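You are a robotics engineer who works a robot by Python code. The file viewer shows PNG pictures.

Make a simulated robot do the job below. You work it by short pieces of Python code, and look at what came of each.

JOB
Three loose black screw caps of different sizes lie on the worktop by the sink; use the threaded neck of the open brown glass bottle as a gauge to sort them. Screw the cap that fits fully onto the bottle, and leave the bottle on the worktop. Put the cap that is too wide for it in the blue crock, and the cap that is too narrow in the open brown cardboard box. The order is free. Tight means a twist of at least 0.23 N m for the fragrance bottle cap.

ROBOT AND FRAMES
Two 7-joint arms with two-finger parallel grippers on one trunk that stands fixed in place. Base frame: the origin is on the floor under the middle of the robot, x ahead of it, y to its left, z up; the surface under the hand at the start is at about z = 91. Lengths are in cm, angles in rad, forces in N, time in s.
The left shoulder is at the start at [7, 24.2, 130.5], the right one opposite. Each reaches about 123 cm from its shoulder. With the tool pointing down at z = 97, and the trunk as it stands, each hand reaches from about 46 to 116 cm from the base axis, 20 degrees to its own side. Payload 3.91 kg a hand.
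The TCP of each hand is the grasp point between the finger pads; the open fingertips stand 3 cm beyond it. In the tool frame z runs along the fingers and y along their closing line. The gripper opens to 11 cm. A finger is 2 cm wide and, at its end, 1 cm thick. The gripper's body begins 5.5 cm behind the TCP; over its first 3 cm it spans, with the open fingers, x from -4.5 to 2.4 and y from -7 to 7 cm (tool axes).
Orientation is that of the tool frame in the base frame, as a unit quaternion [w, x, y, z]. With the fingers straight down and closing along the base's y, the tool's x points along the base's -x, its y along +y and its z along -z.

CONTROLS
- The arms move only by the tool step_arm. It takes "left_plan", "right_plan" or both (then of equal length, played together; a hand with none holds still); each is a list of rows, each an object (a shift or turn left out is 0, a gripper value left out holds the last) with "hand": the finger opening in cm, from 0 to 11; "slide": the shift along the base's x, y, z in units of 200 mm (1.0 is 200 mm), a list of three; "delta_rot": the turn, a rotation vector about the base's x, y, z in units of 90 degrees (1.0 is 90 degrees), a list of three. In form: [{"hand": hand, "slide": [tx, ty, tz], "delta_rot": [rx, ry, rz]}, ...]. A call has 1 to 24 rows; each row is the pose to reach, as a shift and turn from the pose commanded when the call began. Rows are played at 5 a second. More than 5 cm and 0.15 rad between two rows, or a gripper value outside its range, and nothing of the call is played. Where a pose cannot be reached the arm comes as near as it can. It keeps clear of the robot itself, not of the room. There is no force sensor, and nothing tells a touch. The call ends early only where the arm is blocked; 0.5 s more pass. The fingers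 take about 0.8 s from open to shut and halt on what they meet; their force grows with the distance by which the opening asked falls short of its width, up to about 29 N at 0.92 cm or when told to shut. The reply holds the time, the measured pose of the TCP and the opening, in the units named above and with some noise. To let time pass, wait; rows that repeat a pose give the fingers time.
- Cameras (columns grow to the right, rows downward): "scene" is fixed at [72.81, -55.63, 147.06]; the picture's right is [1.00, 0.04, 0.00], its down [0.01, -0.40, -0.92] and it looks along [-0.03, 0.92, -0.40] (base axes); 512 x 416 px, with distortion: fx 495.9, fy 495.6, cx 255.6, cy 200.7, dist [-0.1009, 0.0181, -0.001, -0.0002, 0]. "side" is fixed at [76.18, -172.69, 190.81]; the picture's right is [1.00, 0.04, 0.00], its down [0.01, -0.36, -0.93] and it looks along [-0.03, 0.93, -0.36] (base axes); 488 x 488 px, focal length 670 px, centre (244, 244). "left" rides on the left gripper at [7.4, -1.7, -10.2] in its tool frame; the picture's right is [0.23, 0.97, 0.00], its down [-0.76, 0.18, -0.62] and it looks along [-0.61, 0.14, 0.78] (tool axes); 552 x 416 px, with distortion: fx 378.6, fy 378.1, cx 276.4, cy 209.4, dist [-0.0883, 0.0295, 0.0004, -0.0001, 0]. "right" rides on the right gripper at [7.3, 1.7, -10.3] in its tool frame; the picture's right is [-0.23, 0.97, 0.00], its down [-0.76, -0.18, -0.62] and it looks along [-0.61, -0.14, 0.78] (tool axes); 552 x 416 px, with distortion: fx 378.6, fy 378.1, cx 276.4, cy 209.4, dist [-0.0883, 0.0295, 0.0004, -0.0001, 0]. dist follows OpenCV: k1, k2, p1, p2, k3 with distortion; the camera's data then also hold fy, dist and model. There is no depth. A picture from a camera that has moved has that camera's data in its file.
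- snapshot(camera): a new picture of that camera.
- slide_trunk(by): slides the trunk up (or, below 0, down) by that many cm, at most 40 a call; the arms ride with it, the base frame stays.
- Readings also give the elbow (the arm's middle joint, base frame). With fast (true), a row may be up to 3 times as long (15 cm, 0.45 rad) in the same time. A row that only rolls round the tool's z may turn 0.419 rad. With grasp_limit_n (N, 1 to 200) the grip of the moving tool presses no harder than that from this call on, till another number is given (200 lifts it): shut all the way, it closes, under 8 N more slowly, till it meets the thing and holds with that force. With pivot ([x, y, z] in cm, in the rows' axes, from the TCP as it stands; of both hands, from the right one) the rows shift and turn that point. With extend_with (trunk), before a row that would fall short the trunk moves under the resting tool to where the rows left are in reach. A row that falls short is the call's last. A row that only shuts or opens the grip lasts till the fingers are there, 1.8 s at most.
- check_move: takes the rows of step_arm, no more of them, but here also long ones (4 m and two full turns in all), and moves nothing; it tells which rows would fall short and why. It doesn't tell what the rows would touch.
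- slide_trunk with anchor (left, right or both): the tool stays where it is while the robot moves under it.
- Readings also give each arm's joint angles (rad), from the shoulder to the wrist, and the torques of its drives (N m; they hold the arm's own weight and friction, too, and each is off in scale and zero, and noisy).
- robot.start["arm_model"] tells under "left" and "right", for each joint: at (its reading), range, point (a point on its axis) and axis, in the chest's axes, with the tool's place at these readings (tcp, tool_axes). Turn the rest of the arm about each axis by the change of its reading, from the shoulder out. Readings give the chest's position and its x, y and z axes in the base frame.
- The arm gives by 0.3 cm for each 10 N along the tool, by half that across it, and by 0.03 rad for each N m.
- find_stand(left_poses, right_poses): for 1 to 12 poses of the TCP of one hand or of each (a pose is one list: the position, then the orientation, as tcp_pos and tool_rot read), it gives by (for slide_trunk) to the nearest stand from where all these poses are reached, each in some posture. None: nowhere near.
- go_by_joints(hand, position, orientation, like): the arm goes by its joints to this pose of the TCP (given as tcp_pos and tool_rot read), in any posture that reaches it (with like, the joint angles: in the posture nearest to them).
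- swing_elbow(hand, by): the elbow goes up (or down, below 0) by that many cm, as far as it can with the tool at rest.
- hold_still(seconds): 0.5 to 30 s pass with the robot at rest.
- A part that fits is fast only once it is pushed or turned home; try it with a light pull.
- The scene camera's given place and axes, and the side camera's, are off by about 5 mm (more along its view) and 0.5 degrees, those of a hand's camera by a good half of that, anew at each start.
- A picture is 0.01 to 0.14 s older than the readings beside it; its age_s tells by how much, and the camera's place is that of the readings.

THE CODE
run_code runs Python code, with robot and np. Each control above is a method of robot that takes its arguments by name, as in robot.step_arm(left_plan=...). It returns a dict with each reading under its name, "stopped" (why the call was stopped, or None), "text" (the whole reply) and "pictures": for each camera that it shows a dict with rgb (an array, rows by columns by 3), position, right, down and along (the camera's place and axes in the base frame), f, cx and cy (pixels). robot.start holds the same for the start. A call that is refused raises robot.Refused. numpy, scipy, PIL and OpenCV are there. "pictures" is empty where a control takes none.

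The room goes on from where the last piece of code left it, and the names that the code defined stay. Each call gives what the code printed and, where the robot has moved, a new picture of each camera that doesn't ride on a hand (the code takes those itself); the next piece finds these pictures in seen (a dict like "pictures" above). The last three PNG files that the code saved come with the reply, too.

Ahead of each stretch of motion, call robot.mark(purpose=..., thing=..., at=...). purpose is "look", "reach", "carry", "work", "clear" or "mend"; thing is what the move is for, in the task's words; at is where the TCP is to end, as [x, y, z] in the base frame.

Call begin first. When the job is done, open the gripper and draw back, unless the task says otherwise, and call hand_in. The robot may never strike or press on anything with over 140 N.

Request:
begin()

```text
The code runs in /workdir/runs/start0.
t: 0.0
left_tcp_pos: [58.89, 24.37, 129.09]
left_tool_rot: [-0.001, 0.0, 1.0, -0.001]
left_grip_width: 11.0
left_joint angles: [1.578, 0.995, -1.175, 2.204, -1.328, 1.888, -1.892]
left_joint torques: [35.88, 1.29, 13.5, -1.74, 0.48, 0.14, 0.21]
left_elbow: [39.26, 67.62, 132.2]
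right_tcp_pos: [54.15, 3.96, 129.41]
right_tool_rot: [0.0, 0.0, 1.0, -0.001]
right_grip_width: 11.01
right_joint angles: [2.105, 0.476, -1.73, 2.135, -1.126, 1.407, -1.559]
right_joint torques: [39.94, 0.21, 13.68, -6.92, 0.06, -0.17, 0.07]
right_elbow: [50.3, -45.8, 155.29]
trunk travel left (down, up): [-75.0, 19.0]
chest position: [1.18, 0.34, 130.45]
chest axes: [[1.0, 0.0, -0.0088], [0.0, 1.0, -0.0021], [0.0088, 0.0021, 1.0]]
at 0 s; pictures: scene, side
```

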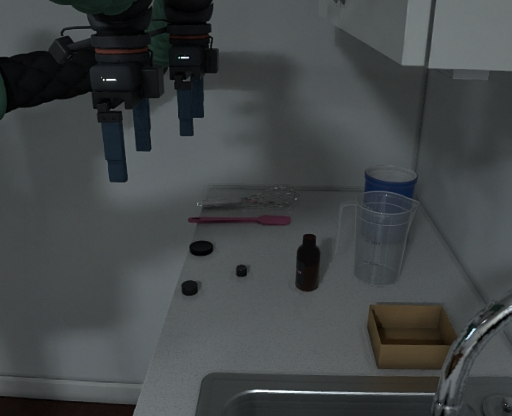

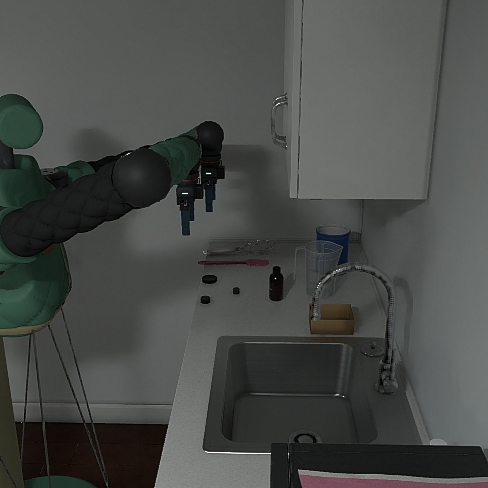

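```python
import cv2, json
from PIL import Image
print(robot.start.keys())
for k,v in robot.start.items():
    if k not in('pictures','text'): print(k,v)
S={}
for c in ['scene','side','left','right']:
    r=robot.snapshot(camera=c)
    p=r['pictures'][c]; S[c]=p
    print(c,{k:v for k,v in p.items() if k!='rgb'})
def save(p,name,box=None,s=1,gam=1.0):
    im=p['rgb'] if isinstance(p,dict) else p
    if box: im=im[box[1]:box[3],box[0]:box[2]]
    im=(255*(im/255.)**gam).astype(np.uint8)
    im=cv2.resize(im,None,fx=s,fy=s,interpolation=cv2.INTER_CUBIC)
    Image.fromarray(im).save(name)
save(S['scene'],'a.png',(160,150,480,400),4,0.7)
save(S['left'],'b.png',None,2,0.7)
save(S['right'],'c.png',None,2,0.7)
```

```text
dict_keys(['stopped', 'text', 't', 'left_tcp_pos', 'left_tool_rot', 'left_grip_width', 'left_joint angles', 'left_joint torques', 'left_elbow', 'right_tcp_pos', 'right_tool_rot', 'right_grip_width', 'right_joint angles', 'right_joint torques', 'right_elbow', 'trunk travel left (down, up)', 'chest position', 'chest axes', 'pictures', 'arm_model'])
stopped None
t 0.0
left_tcp_pos [58.89, 24.37, 129.09]
left_tool_rot [-0.001, 0.0, 1.0, -0.001]
left_grip_width 11.0
left_joint angles [1.578, 0.995, -1.175, 2.204, -1.328, 1.888, -1.892]
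left_joint torques [35.88, 1.29, 13.5, -1.74, 0.48, 0.14, 0.21]
left_elbow [39.26, 67.62, 132.2]
right_tcp_pos [54.15, 3.96, 129.41]
right_tool_rot [0.0, 0.0, 1.0, -0.001]
right_grip_width 11.01
right_joint angles [2.105, 0.476, -1.73, 2.135, -1.126, 1.407, -1.559]
right_joint torques [39.94, 0.21, 13.68, -6.92, 0.06, -0.17, 0.07]
right_elbow [50.3, -45.8, 155.29]
trunk travel left (down, up) [-75.0, 19.0]
chest position [1.18, 0.34, 130.45]
chest axes [[1.0, 0.0, -0.0088], [0.0, 1.0, -0.0021], [0.0088, 0.0021, 1.0]]
arm_model {'left': {'at': [1.57813, 0.99466, -1.17391, 2.20418, -1.32854, 1.88862, -1.89246], 'range': [[-1.15192, 2.96706], [-0.40143, 2.56563], [-2.56563, 2.56563], [0.03491, 2.51327], [-2.86234, 2.86234], [-2.00713, 2.00713], [-3.00197, 3.00197]], 'point': [[5.85, 15.31, 0.16], [5.85, 23.98, 0.18], [14.69, 37.58, 0.35], [38.15, 67.46, 2.22], [46.19, 54.46, 8.15], [56.24, 23.84, 18.83], [56.33, 23.86, 13.33]], 'axis': [[0.0, -1.0, -0.0021], [-0.0161, -0.0021, 0.9999], [-0.5446, -0.8386, -0.0105], [0.339, -0.2087, -0.9174], [-0.296, 0.9019, -0.3145], [0.9483, 0.317, 0.0168], [-0.0166, -0.0032, 0.9999]], 'slides': [False, False, False, False, False, False, False], 'tcp': [56.56, 23.9, -0.17], 'tool_axes': [[-0.9999, -0.001, -0.0166], [-0.001, 1.0, 0.0032], [0.0166, 0.0032, -0.9999]]}, 'right': {'at': [2.10434, 0.477, -1.72962, 2.13506, -1.12556, 1.40743, -1.55788], 'range': [[-1.15192, 2.96706], [-0.40143, 2.56563], [-2.56563, 2.56563], [0.03491, 2.51327], [-2.86234, 2.86234], [-2.00713, 2.00713], [-3.00197, 3.00197]], 'point': [[5.85, -15.86, 0.09], [5.85, -24.52, 0.08], [18.2, -31.99, 7.5], [48.75, -46.15, 25.19], [51.91, -30.08, 24.28], [51.57, 3.43, 18.85], [51.66, 3.44, 13.35]], 'axis': [[0.0, -1.0, -0.0021], [0.5162, 0.0018, -0.8565], [0.7609, -0.46, 0.4576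], [-0.4475, 0.1386, 0.8835], [-0.0099, 0.9871, -0.1599], [-0.9998, -0.0128, -0.0169], [0.0168, 0.003, -0.9999]], 'slides': [False, False, False, False, False, False, False], 'tcp': [51.89, 3.48, -0.15], 'tool_axes': [[-0.9999, 0.0002, -0.0168], [0.0001, 1.0, 0.003], [0.0168, 0.003, -0.9999]]}}
scene {'position': array([ 72.81, -55.63, 147.06]), 'right': array([0.9994, 0.0353, 0.    ]), 'down': array([ 0.014 , -0.3971, -0.9177]), 'along': array([-0.0324,  0.9171, -0.3974]), 'f': 495.9, 'cx': 255.6, 'cy': 200.7, 'fy': 495.6, 'dist': array([-0.1009,  0.0181, -0.001 , -0.0002,  0.    ]), 'model': 'radial', 'age_s': 0.108}
side {'position': array([  76.18, -172.69,  190.81]), 'right': array([0.9993, 0.0364, 0.    ]), 'down': array([ 0.0132, -0.3633, -0.9316]), 'along': array([-0.0339,  0.931 , -0.3636]), 'f': 670.4, 'cx': 244.0, 'cy': 244.0, 'age_s': 0.115}
left {'position': array([ 51.53,  22.61, 139.26]), 'right': array([-0.228 ,  0.9736, -0.0027]), 'down': array([0.7624, 0.1803, 0.6215]), 'along': array([ 0.6056,  0.1396, -0.7835]), 'f': 378.6, 'cx': 276.4, 'cy': 209.4, 'fy': 378.1, 'dist': array([-0.0883,  0.0295,  0.0004, -0.0001,  0.    ]), 'model': 'radial', 'age_s': 0.088}
right {'position': array([ 46.88,   5.68, 139.59]), 'right': array([ 0.2266,  0.974 , -0.0022]), 'down': array([ 0.7615, -0.1757,  0.6239]), 'along': array([ 0.6073, -0.143 , -0.7815]), 'f': 378.6, 'cx': 276.4, 'cy': 209.4, 'fy': 378.1, 'dist': array([-0.0883,  0.0295,  0.0004, -0.0001,  0.    ]), 'model': 'radial', 'age_s': 0.102}
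at 0 s; pictures: a.png, b.png, c.png
```

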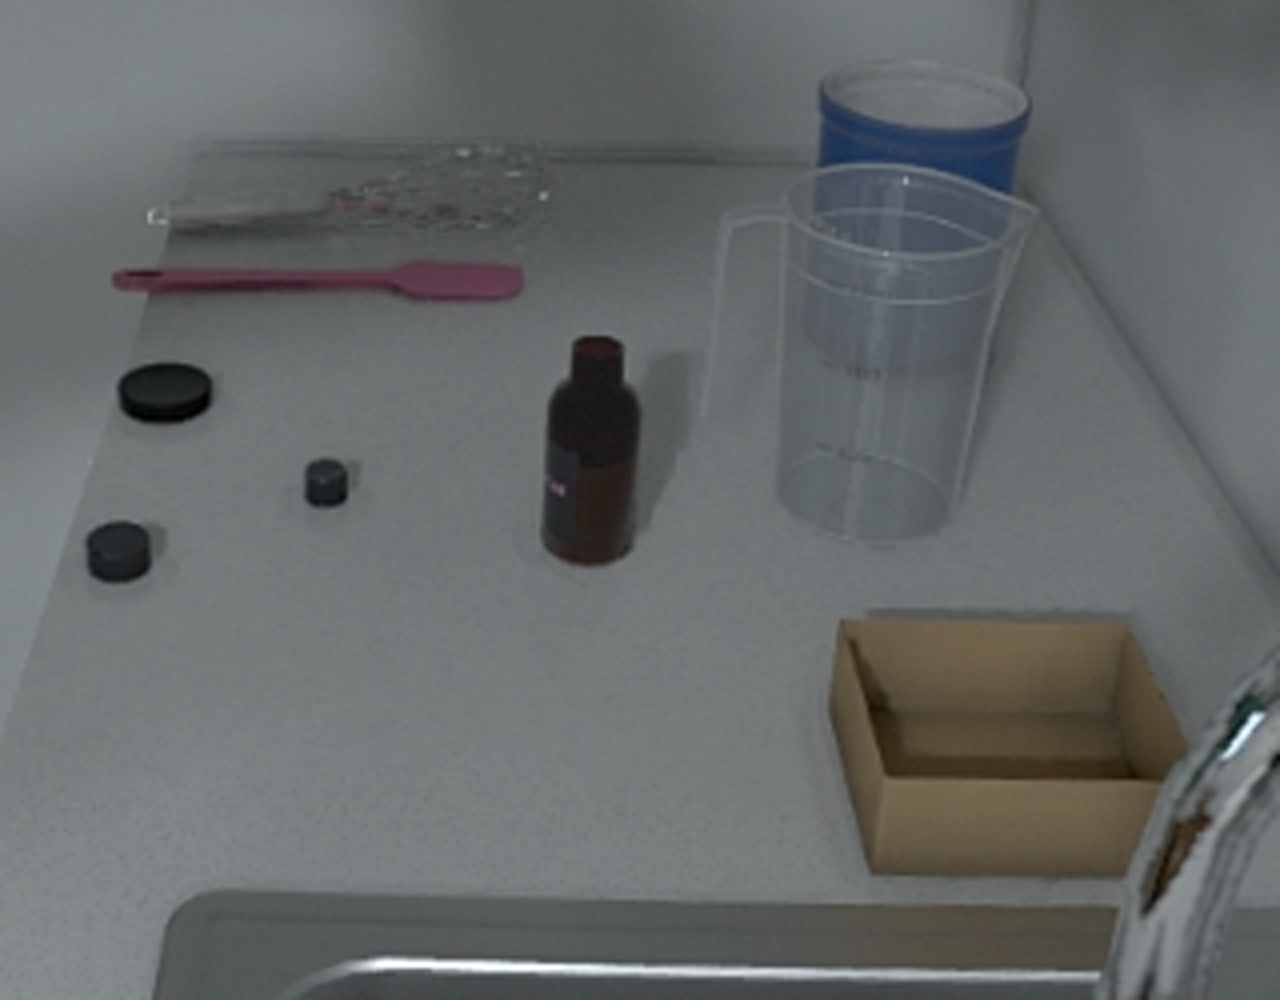

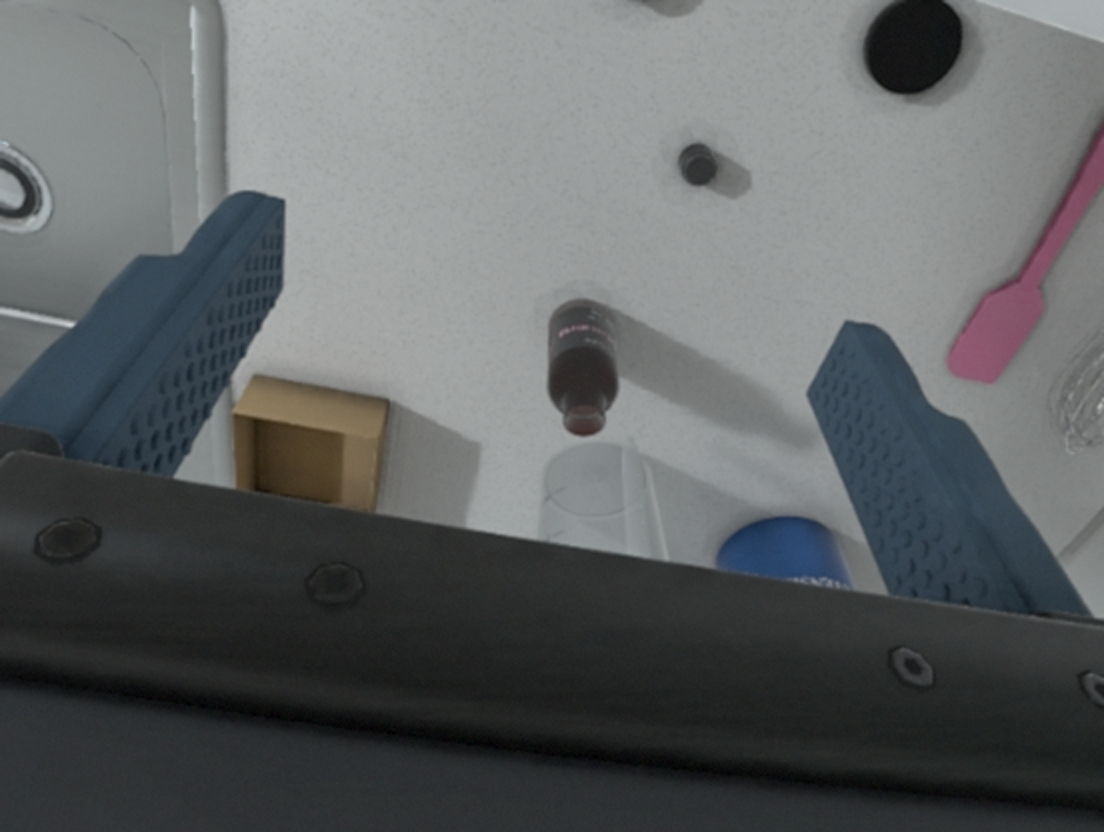

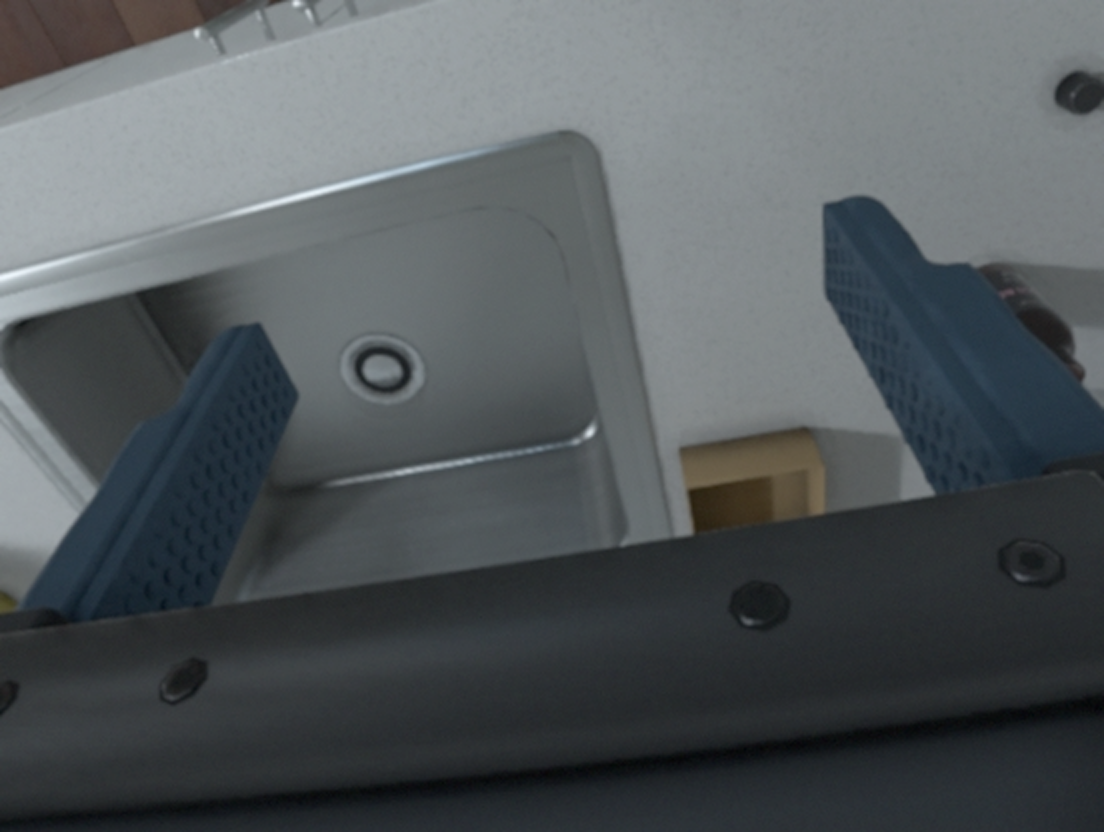

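```python
from scipy.spatial.transform import Rotation as Rot
from scipy.optimize import least_squares
def avg(c,n=8):
    ps=[robot.snapshot(camera=c)['pictures'][c] for _ in range(n)]
    p=dict(ps[-1]); p['rgb']=np.mean([q['rgb'].astype(float) for q in ps],0)
    for k in ['position','right','down','along']: p[k]=np.mean([q[k] for q in ps],0)
    return p
def KD(p):
    return np.array([[p['f'],0,p['cx']],[0,p.get('fy',p['f']),p['cy']],[0,0,1.]]), np.array(p.get('dist',np.zeros(5)),float)
def ray(p,u,v):
    K,D=KD(p); x,y=cv2.undistortPoints(np.array([[[u,v]]],float),K,D)[0,0]
    d=x*p['right']+y*p['down']+p['along']; return d/np.linalg.norm(d)
def onz(p,u,v,z):
    d=ray(p,u,v); return p['position']+d*(z-p['position'][2])/d[2]
def proj(p,X):
    X=np.atleast_2d(np.array(X,float))-p['position']
    C=np.c_[X@p['right'],X@p['down'],X@p['along']]
    K,D=KD(p); return cv2.projectPoints(C,np.zeros(3),np.zeros(3),K,D)[0][:,0]
def tri(obs):
    A=np.zeros((3,3));b=np.zeros(3)
    for p,u,v in obs:
        d=ray(p,u,v);M=np.eye(3)-np.outer(d,d);A+=M;b+=M@p['position']
    X=np.linalg.solve(A,b)
    return X,[np.round(proj(p,X)[0]-[u,v],1) for p,u,v in obs]
def crop(p,box,s,gam=0.7,gain=1,polys=(),grid=10):
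    im=np.clip(p['rgb'][box[1]:box[3],box[0]:box[2]]*gain,0,255)
    im=(255*(im/255.)**gam).astype(np.uint8)
    im=np.ascontiguousarray(cv2.resize(im,None,fx=s,fy=s,interpolation=cv2.INTER_CUBIC))
    if grid:
      for u in range((box[0]//grid+1)*grid,box[2],grid):
        x=int((u-box[0]+.5)*s);cv2.line(im,(x,0),(x,8),(255,255,0),1);cv2.putText(im,str(u),(x-12,20),0,0.4,(255,255,0),1)
      for v in range((box[1]//grid+1)*grid,box[3],grid):
        y=int((v-box[1]+.5)*s);cv2.line(im,(0,y),(8,y),(255,255,0),1);cv2.putText(im,str(v),(10,y+4),0,0.4,(255,255,0),1)
    for P in polys:
        q=(proj(p,P)-np.array(box[:2])+.5)*s-.5
        cv2.polylines(im,[np.round(q*16).astype(np.int32)],False,(0,255,0),1,cv2.LINE_AA,4)
    return im
def out(name,*ims):
    h=max(i.shape[0] for i in ims)
    Image.fromarray(np.hstack([np.pad(i,((0,h-i.shape[0]),(0,4),(0,0))) for i in ims])).save(name)
A={c:avg(c,12) for c in ['scene','side','left','right']}
out('a.png',crop(A['scene'],(175,225,330,305),9,0.6))
out('b.png',crop(A['side'],(190,255,300,315),12,0.6))
out('c.png',crop(A['left'],(255,0,495,230),5,0.7))
```

```text
at 0 s; pictures: a.png, b.png, c.png
```

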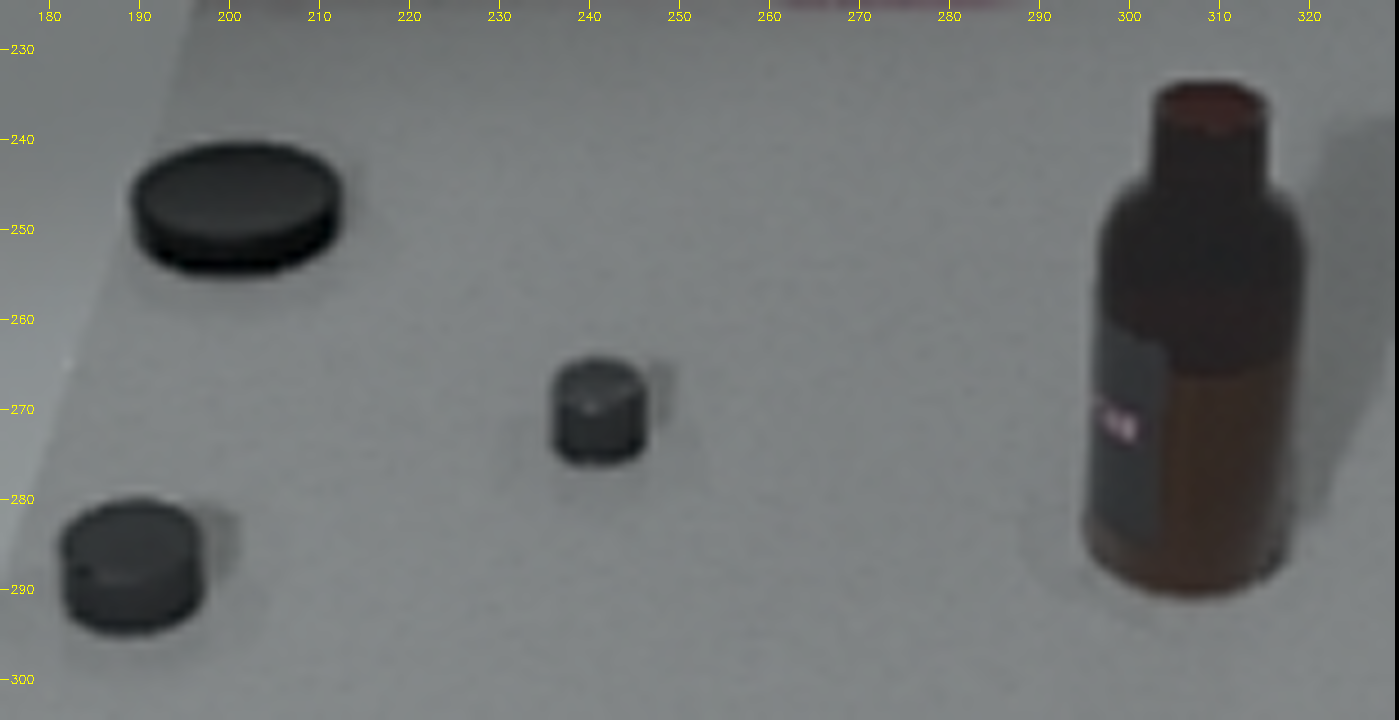

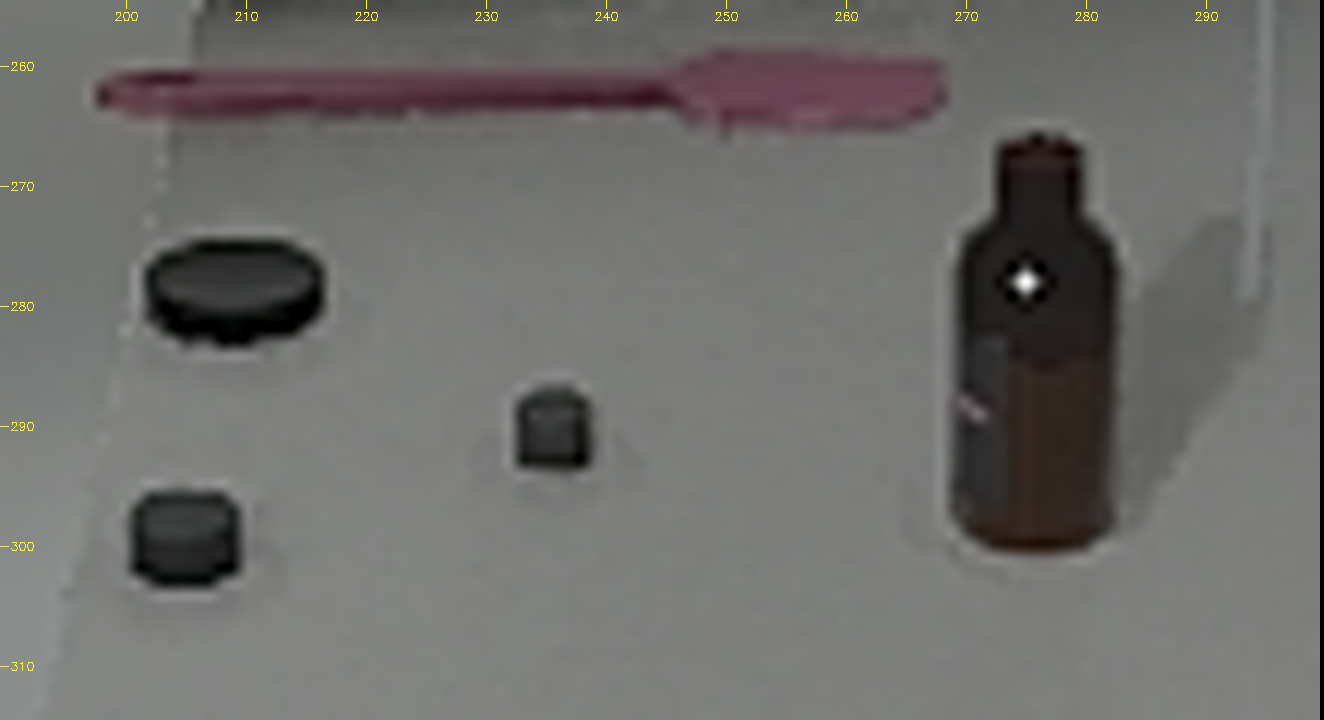

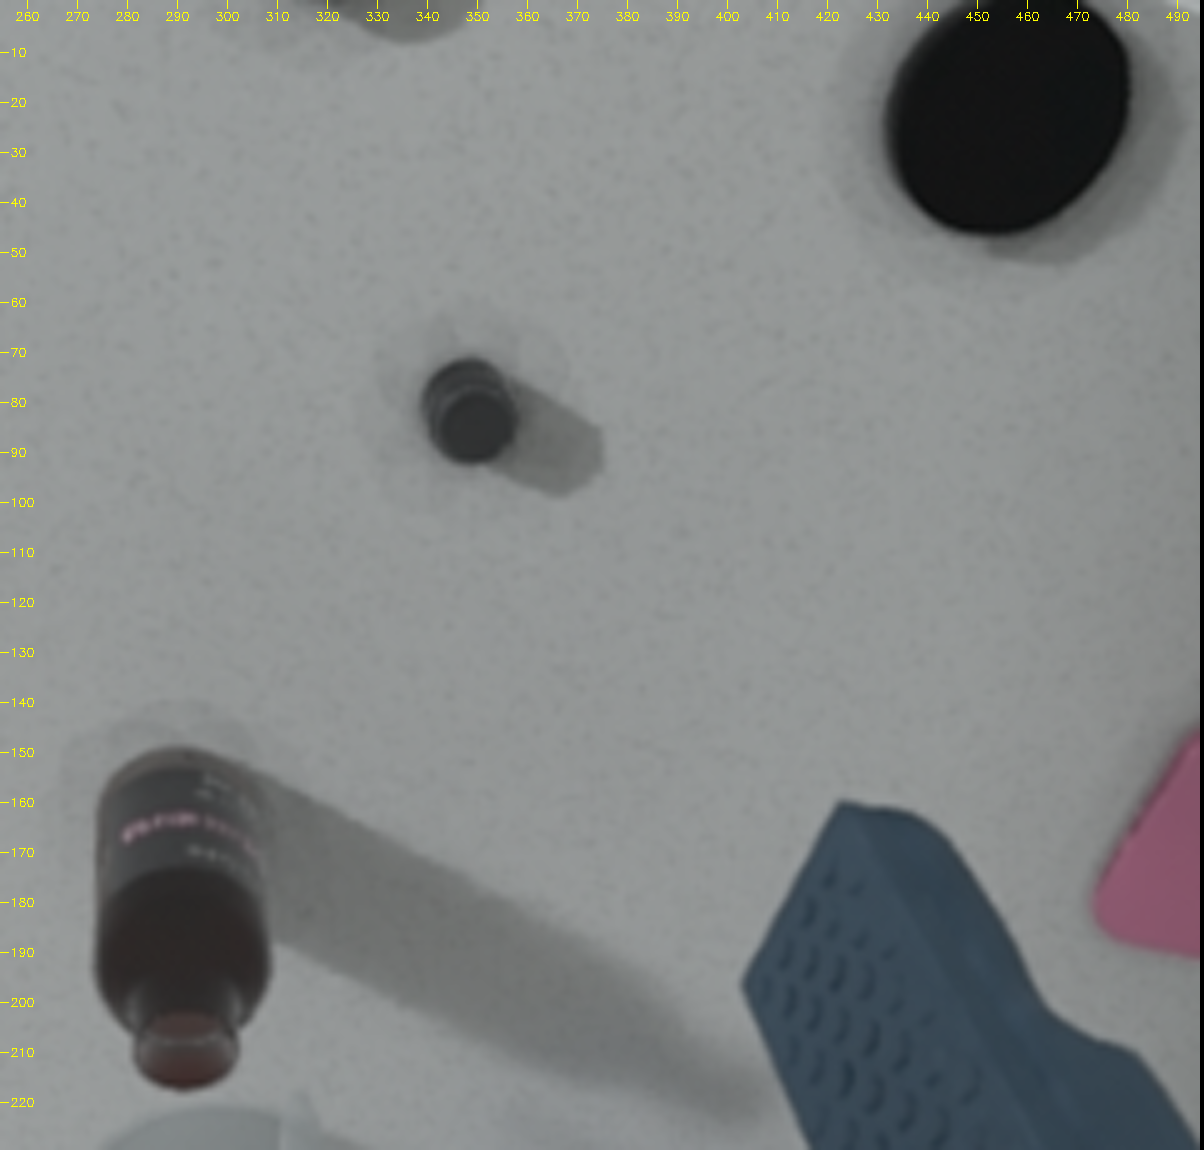

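```python
sc,sd,L0,R0=A['scene'],A['side'],A['left'],A['right']
print('mouth',tri([(sc,309,236.5),(sd,276.2,267.3),(L0,291.7,209.5)]))
print('small top',tri([(sc,241.2,267),(sd,235.7,288.2),(L0,349.3,84.3),(R0,540.5,46.5)]))
print('big top',tri([(sc,201,246),(sd,209,277.7),(L0,457.5,22.5)]))
print('mid top',tri([(sc,189.2,284.7),(sd,205,297.5)]))
for z in (92.5,93): print(onz(sc,189.2,284.7,z),onz(sd,205,297.5,z))
for n,X,w in [('mouth',[80.5,29,101],12.8),('small',[67,36,92],10.3),('big',[58,43,92],23.3),('mid',[57.5,30,92],15.8),('body',[80.5,29,97],22.8)]:
    print(n,w*((np.array(X)-sc['position'])@sc['along'])/sc['f'])
out('a.png',crop(sc,(325,155,475,375),5,0.6),crop(sd,(285,215,375,345),8,0.6))
out('b.png',crop(L0,(100,160,440,320),4,0.6))
out('c.png',crop(sd,(140,60,400,330),4,0.7,grid=20))
```

```text
mouth (array([ 79.73068337,  31.00191095, 102.54458697]), [array([-2.5, -2.4]), array([1. , 1.7]), array([-0.5,  1.5])])
small top (array([65.99236631, 34.91976828, 92.785702  ]), [array([-2.7, -1.4]), array([0.6, 1.9]), array([-2.6,  0.6]), array([4.7, 1.6])])
big top (array([56.02882872, 45.3544445 , 92.06420004]), [array([-2.2, -1.7]), array([0.9, 1.3]), array([-0.6,  1.9])])
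mid top (array([56.5204149 , 25.90310311, 93.89084695]), [array([-2.2, -1.2]), array([1.3, 0.8])])
[56.60307203 27.59286644 92.5       ] [55.75674469 29.31772198 92.5       ]
[56.75159593 26.83019354 93.        ] [55.8606164  28.29032028 93.        ]
mouth 2.469382014115748
small 2.2037920917523692
big 5.300609561000201
mid 3.2150613910062504
body 4.47167177011494
at 0 s; pictures: a.png, b.png, c.png
```

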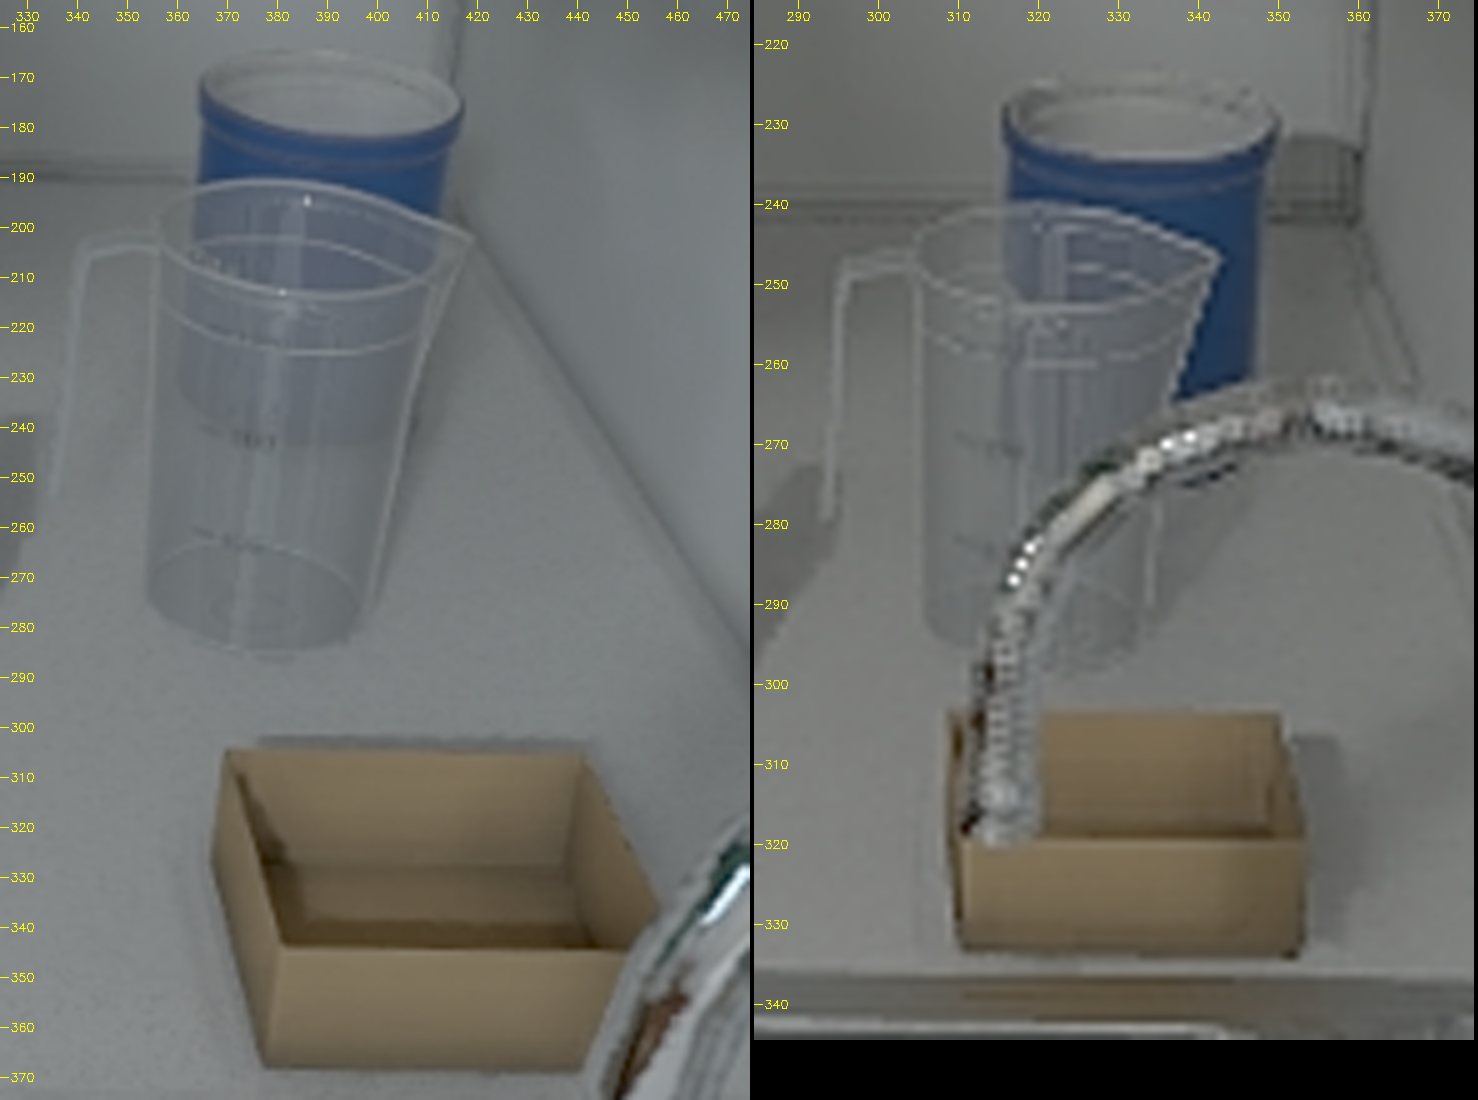

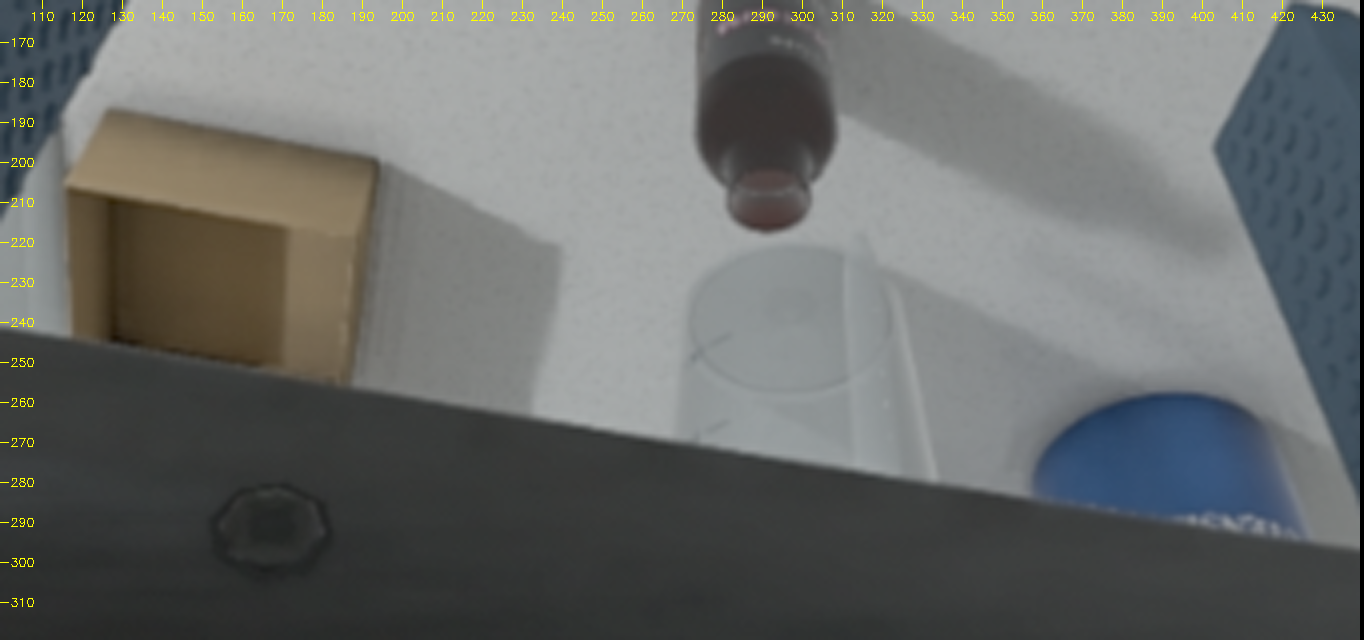

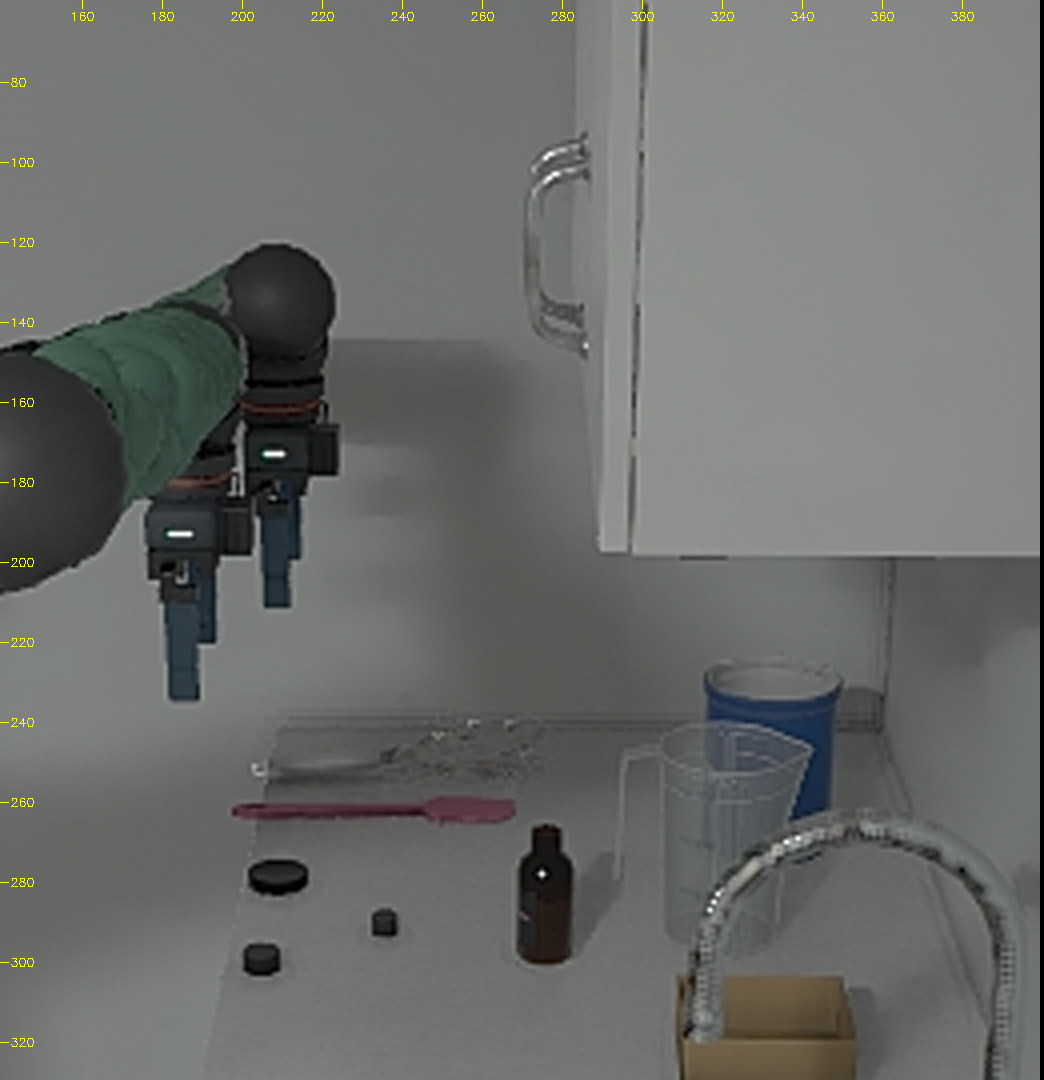

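```python
out('a.png',crop(sc,(290,0,512,120),6,0.8))
out('b.png',crop(sc,(40,0,240,200),5,0.6))
out('c.png',crop(R0,(320,0,552,290),4,0.7))
print('crock',tri([(sc,390.8,173.2),(sd,332.8,228.7)]))
for z in (106,107,108,109): print(z,onz(sc,390.8,173.2,z),onz(sd,332.8,228.7,z))
print('box far left top',tri([(sc,370,304.3),(sd,309,303.5),(L0,188,218.5)]))
print('box near left top',tri([(sc,380.7,343.5),(sd,310.5,319.3),(L0,116,205.7)]))
print('box near left bot',tri([(sc,377.3,368),(sd,310.3,333.6),(L0,126.7,186.5),(R0,340.7,224)]))
print('box far left bot',tri([(sc,367,327),(L0,194,199),(R0,404,214)]))
print('box far right top',tri([(sc,441.5,305.3),(sd,350.3,303.7)]))
print('jug bottom',tri([(sc,375.5,273.5),(L0,297,239)]))
print('jug top',tri([(sc,383.5,202),(sd,321,246.3)]))
print('jug handle tip',tri([(sc,335,254),(sd,293.5,279.5),(L0,315,218)]))
print('jug handle top',tri([(sc,341.5,205),(sd,295.7,248.7)]))
```

```text
crock (array([ 99.15376577,  48.11372178, 109.98230547]), [array([ 0.1, -3.2]), array([-0.1,  2.1])])
106 [101.45103813  56.93688238 106.        ] [100.49891994  61.20167464 106.        ]
107 [100.75349702  54.19536065 107.        ] [100.21217404  58.44384331 107.        ]
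108 [100.05595591  51.45383892 108.        ] [ 99.92542814  55.68601199 108.        ]
109 [ 99.35841479  48.71231718 109.        ] [ 99.63868223  52.92818066 109.        ]
box far left top (array([90.02169703, 17.76321754, 96.01193379]), [array([-2.8, -2.5]), array([0.9, 1.7]), array([-0.8,  1.5])])
box near left top (array([89.91453644,  7.05907805, 96.07453121]), [array([-2.9, -2.9]), array([1. , 1.7]), array([-1. ,  1.2])])
box near left bot (array([89.95392451,  6.91382738, 91.19797739]), [array([-2.5, -3.1]), array([0.8, 2. ]), array([-2.3,  1.3]), array([ 1.2, -0.5])])
box far left bot (array([90.5192934 , 17.65927369, 90.49649877]), [array([0.1, 0.3]), array([-1.3,  1.3]), array([ 1. , -1.6])])
box far right top (array([101.94881254,  13.85519816,  98.42507222]), [array([ 1.1, -1.4]), array([-0.6,  0.8])])
jug bottom (array([95.36599605, 36.49671185, 90.20284296]), [array([-0.7,  0.7]), array([0.1, 1.1])])
jug top (array([ 93.49250308,  28.29541514, 111.33355023]), [array([ 0.7, -2.7]), array([-0.4,  1.6])])
jug handle tip (array([85.79350282, 36.36905216, 95.7231329 ]), [array([-2.6, -2.4]), array([0.9, 1.9]), array([-0.6,  1.7])])
jug handle top (array([ 85.22068881,  24.43229802, 112.11916489]), [array([ 0.7, -1.8]), array([-0.4,  1. ])])
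at 0 s; pictures: a.png, b.png, c.png
```

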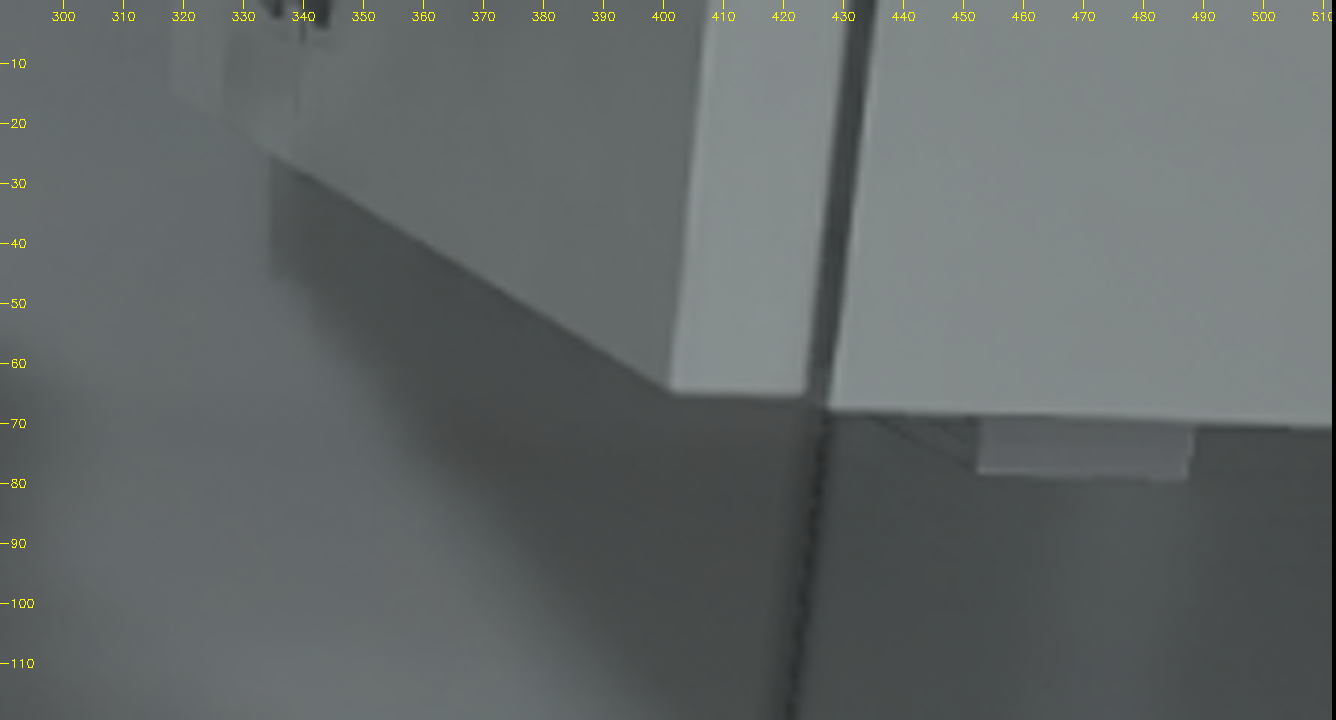

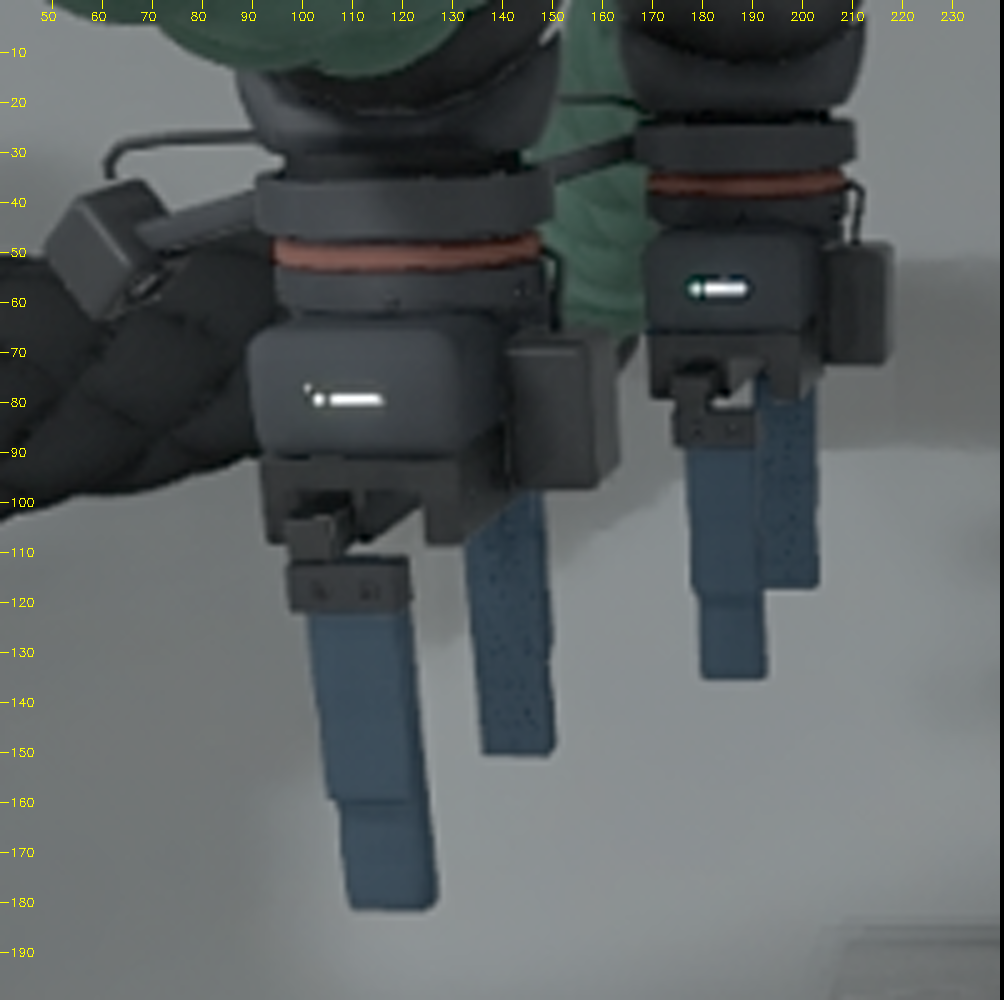

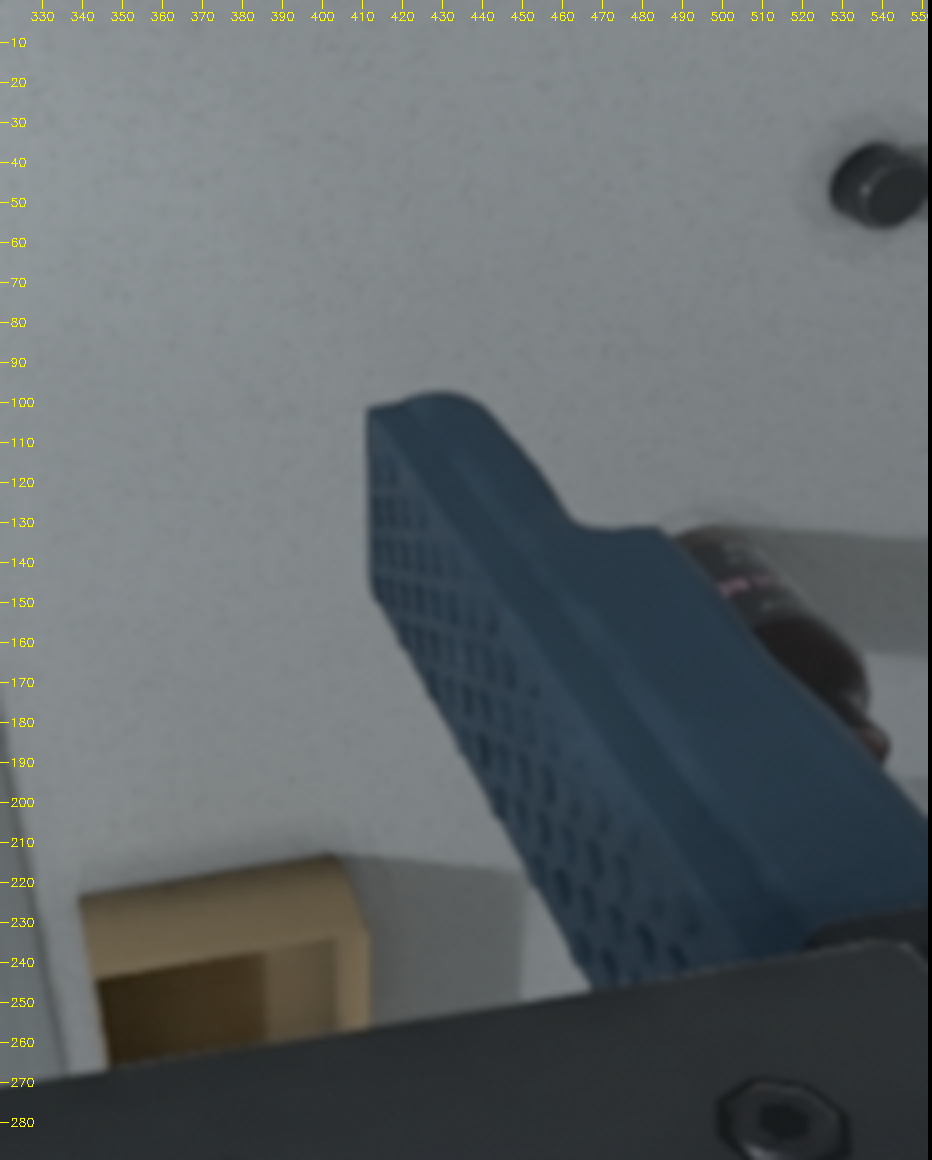

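```python
def Q2R(q): return Rot.from_quat([q[1],q[2],q[3],q[0]])
def R2Q(R):
    q=R.as_quat(); return [float(q[3]),float(q[0]),float(q[1]),float(q[2])]
def state(n=6):
    rs=[robot.snapshot(camera='side') for _ in range(n)]
    o={}
    for h in('left','right'):
        o[h]=(np.mean([r[h+'_tcp_pos'] for r in rs],0),Rot.concatenate([Q2R(r[h+'_tool_rot']) for r in rs]).mean(),np.mean([r[h+'_grip_width'] for r in rs]))
        o[h+'_q']=np.mean([r[h+'_joint angles'] for r in rs],0); o[h+'_tau']=np.mean([r[h+'_joint torques'] for r in rs],0)
    return o
st0=state(10)
def T(st,h,pts): return st[h][0]+st[h][1].apply(pts)
def fing(st,h):
    w=st[h][2]/2
    return [T(st,h,[[-1,s*w,-4],[-1,s*w,3],[1,s*w,3],[1,s*w,-4]]) for s in(-1,1)]
print(st0)
for h,p in(('left',L0),('right',R0)):
    print(h,st0[h][1].inv().apply(p['position']-st0[h][0]))
out('a.png',crop(L0,(90,80,190,170),7,0.7,polys=fing(st0,'left')),crop(L0,(390,140,490,230),7,0.7,polys=fing(st0,'left')))
out('b.png',crop(R0,(80,140,180,230),7,0.7,polys=fing(st0,'right')),crop(R0,(390,80,490,170),7,0.7,polys=fing(st0,'right')))
out('c.png',crop(sc,(100,100,215,190),8,0.7,polys=fing(st0,'right')+fing(st0,'left')),crop(sd,(175,185,220,240),12,0.7,polys=fing(st0,'right')+fing(st0,'left')))
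```

```text
Traceback (most recent call last):
  File "code5", line 12, in <module>
    st0=state(10)
  File "code5", line 9, in state
    o[h]=(np.mean([r[h+'_tcp_pos'] for r in rs],0),Rot.concatenate([Q2R(r[h+'_tool_rot']) for r in rs]).mean(),np.mean([r[h+'_grip_width'] for r in rs]))
                   ~^^^^^^^^^^^^^^
KeyError: 'left_tcp_pos'
at 0 s; pictures: none, as the robot has not moved
```

```python
r=robot.snapshot(camera='left'); print({k:v for k,v in r.items() if k!='pictures'})
def mk(r):
    o={}
    for h in('left','right'):
        o[h]=(np.array(r[h+'_tcp_pos']),Q2R(r[h+'_tool_rot']),r[h+'_grip_width']); o[h+'_q']=np.array(r[h+'_joint angles']); o[h+'_tau']=np.array(r[h+'_joint torques'])
    return o
st0=mk(robot.start)
def T(st,h,pts): return st[h][0]+st[h][1].apply(pts)
def fing(st,h):
    w=st[h][2]/2
    return [T(st,h,[[-1,s*w,-4],[-1,s*w,3],[1,s*w,3],[1,s*w,-4]]) for s in(-1,1)]
for h,p in(('left',L0),('right',R0)):
    print(h,st0[h][1].inv().apply(p['position']-st0[h][0]))
out('a.png',crop(L0,(90,80,190,170),7,0.7,polys=fing(st0,'left')),crop(L0,(390,140,490,230),7,0.7,polys=fing(st0,'left')))
out('b.png',crop(R0,(80,140,180,230),7,0.7,polys=fing(st0,'right')),crop(R0,(390,80,490,170),7,0.7,polys=fing(st0,'right')))
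out('c.png',crop(sc,(100,100,215,190),8,0.7,polys=fing(st0,'right')+fing(st0,'left')),crop(sd,(175,185,220,240),12,0.7,polys=fing(st0,'right')+fing(st0,'left')))
print([m for m in dir(robot) if not m.startswith('_')])
```

```text
{'stopped': None, 'text': 'taken', 'taken': ''}
left [  7.38032172  -1.78032172 -10.15171936]
right [  7.27         1.69963658 -10.18341964]
['Refused', 'start']
at 0 s; pictures: a.png, b.png, c.png
```

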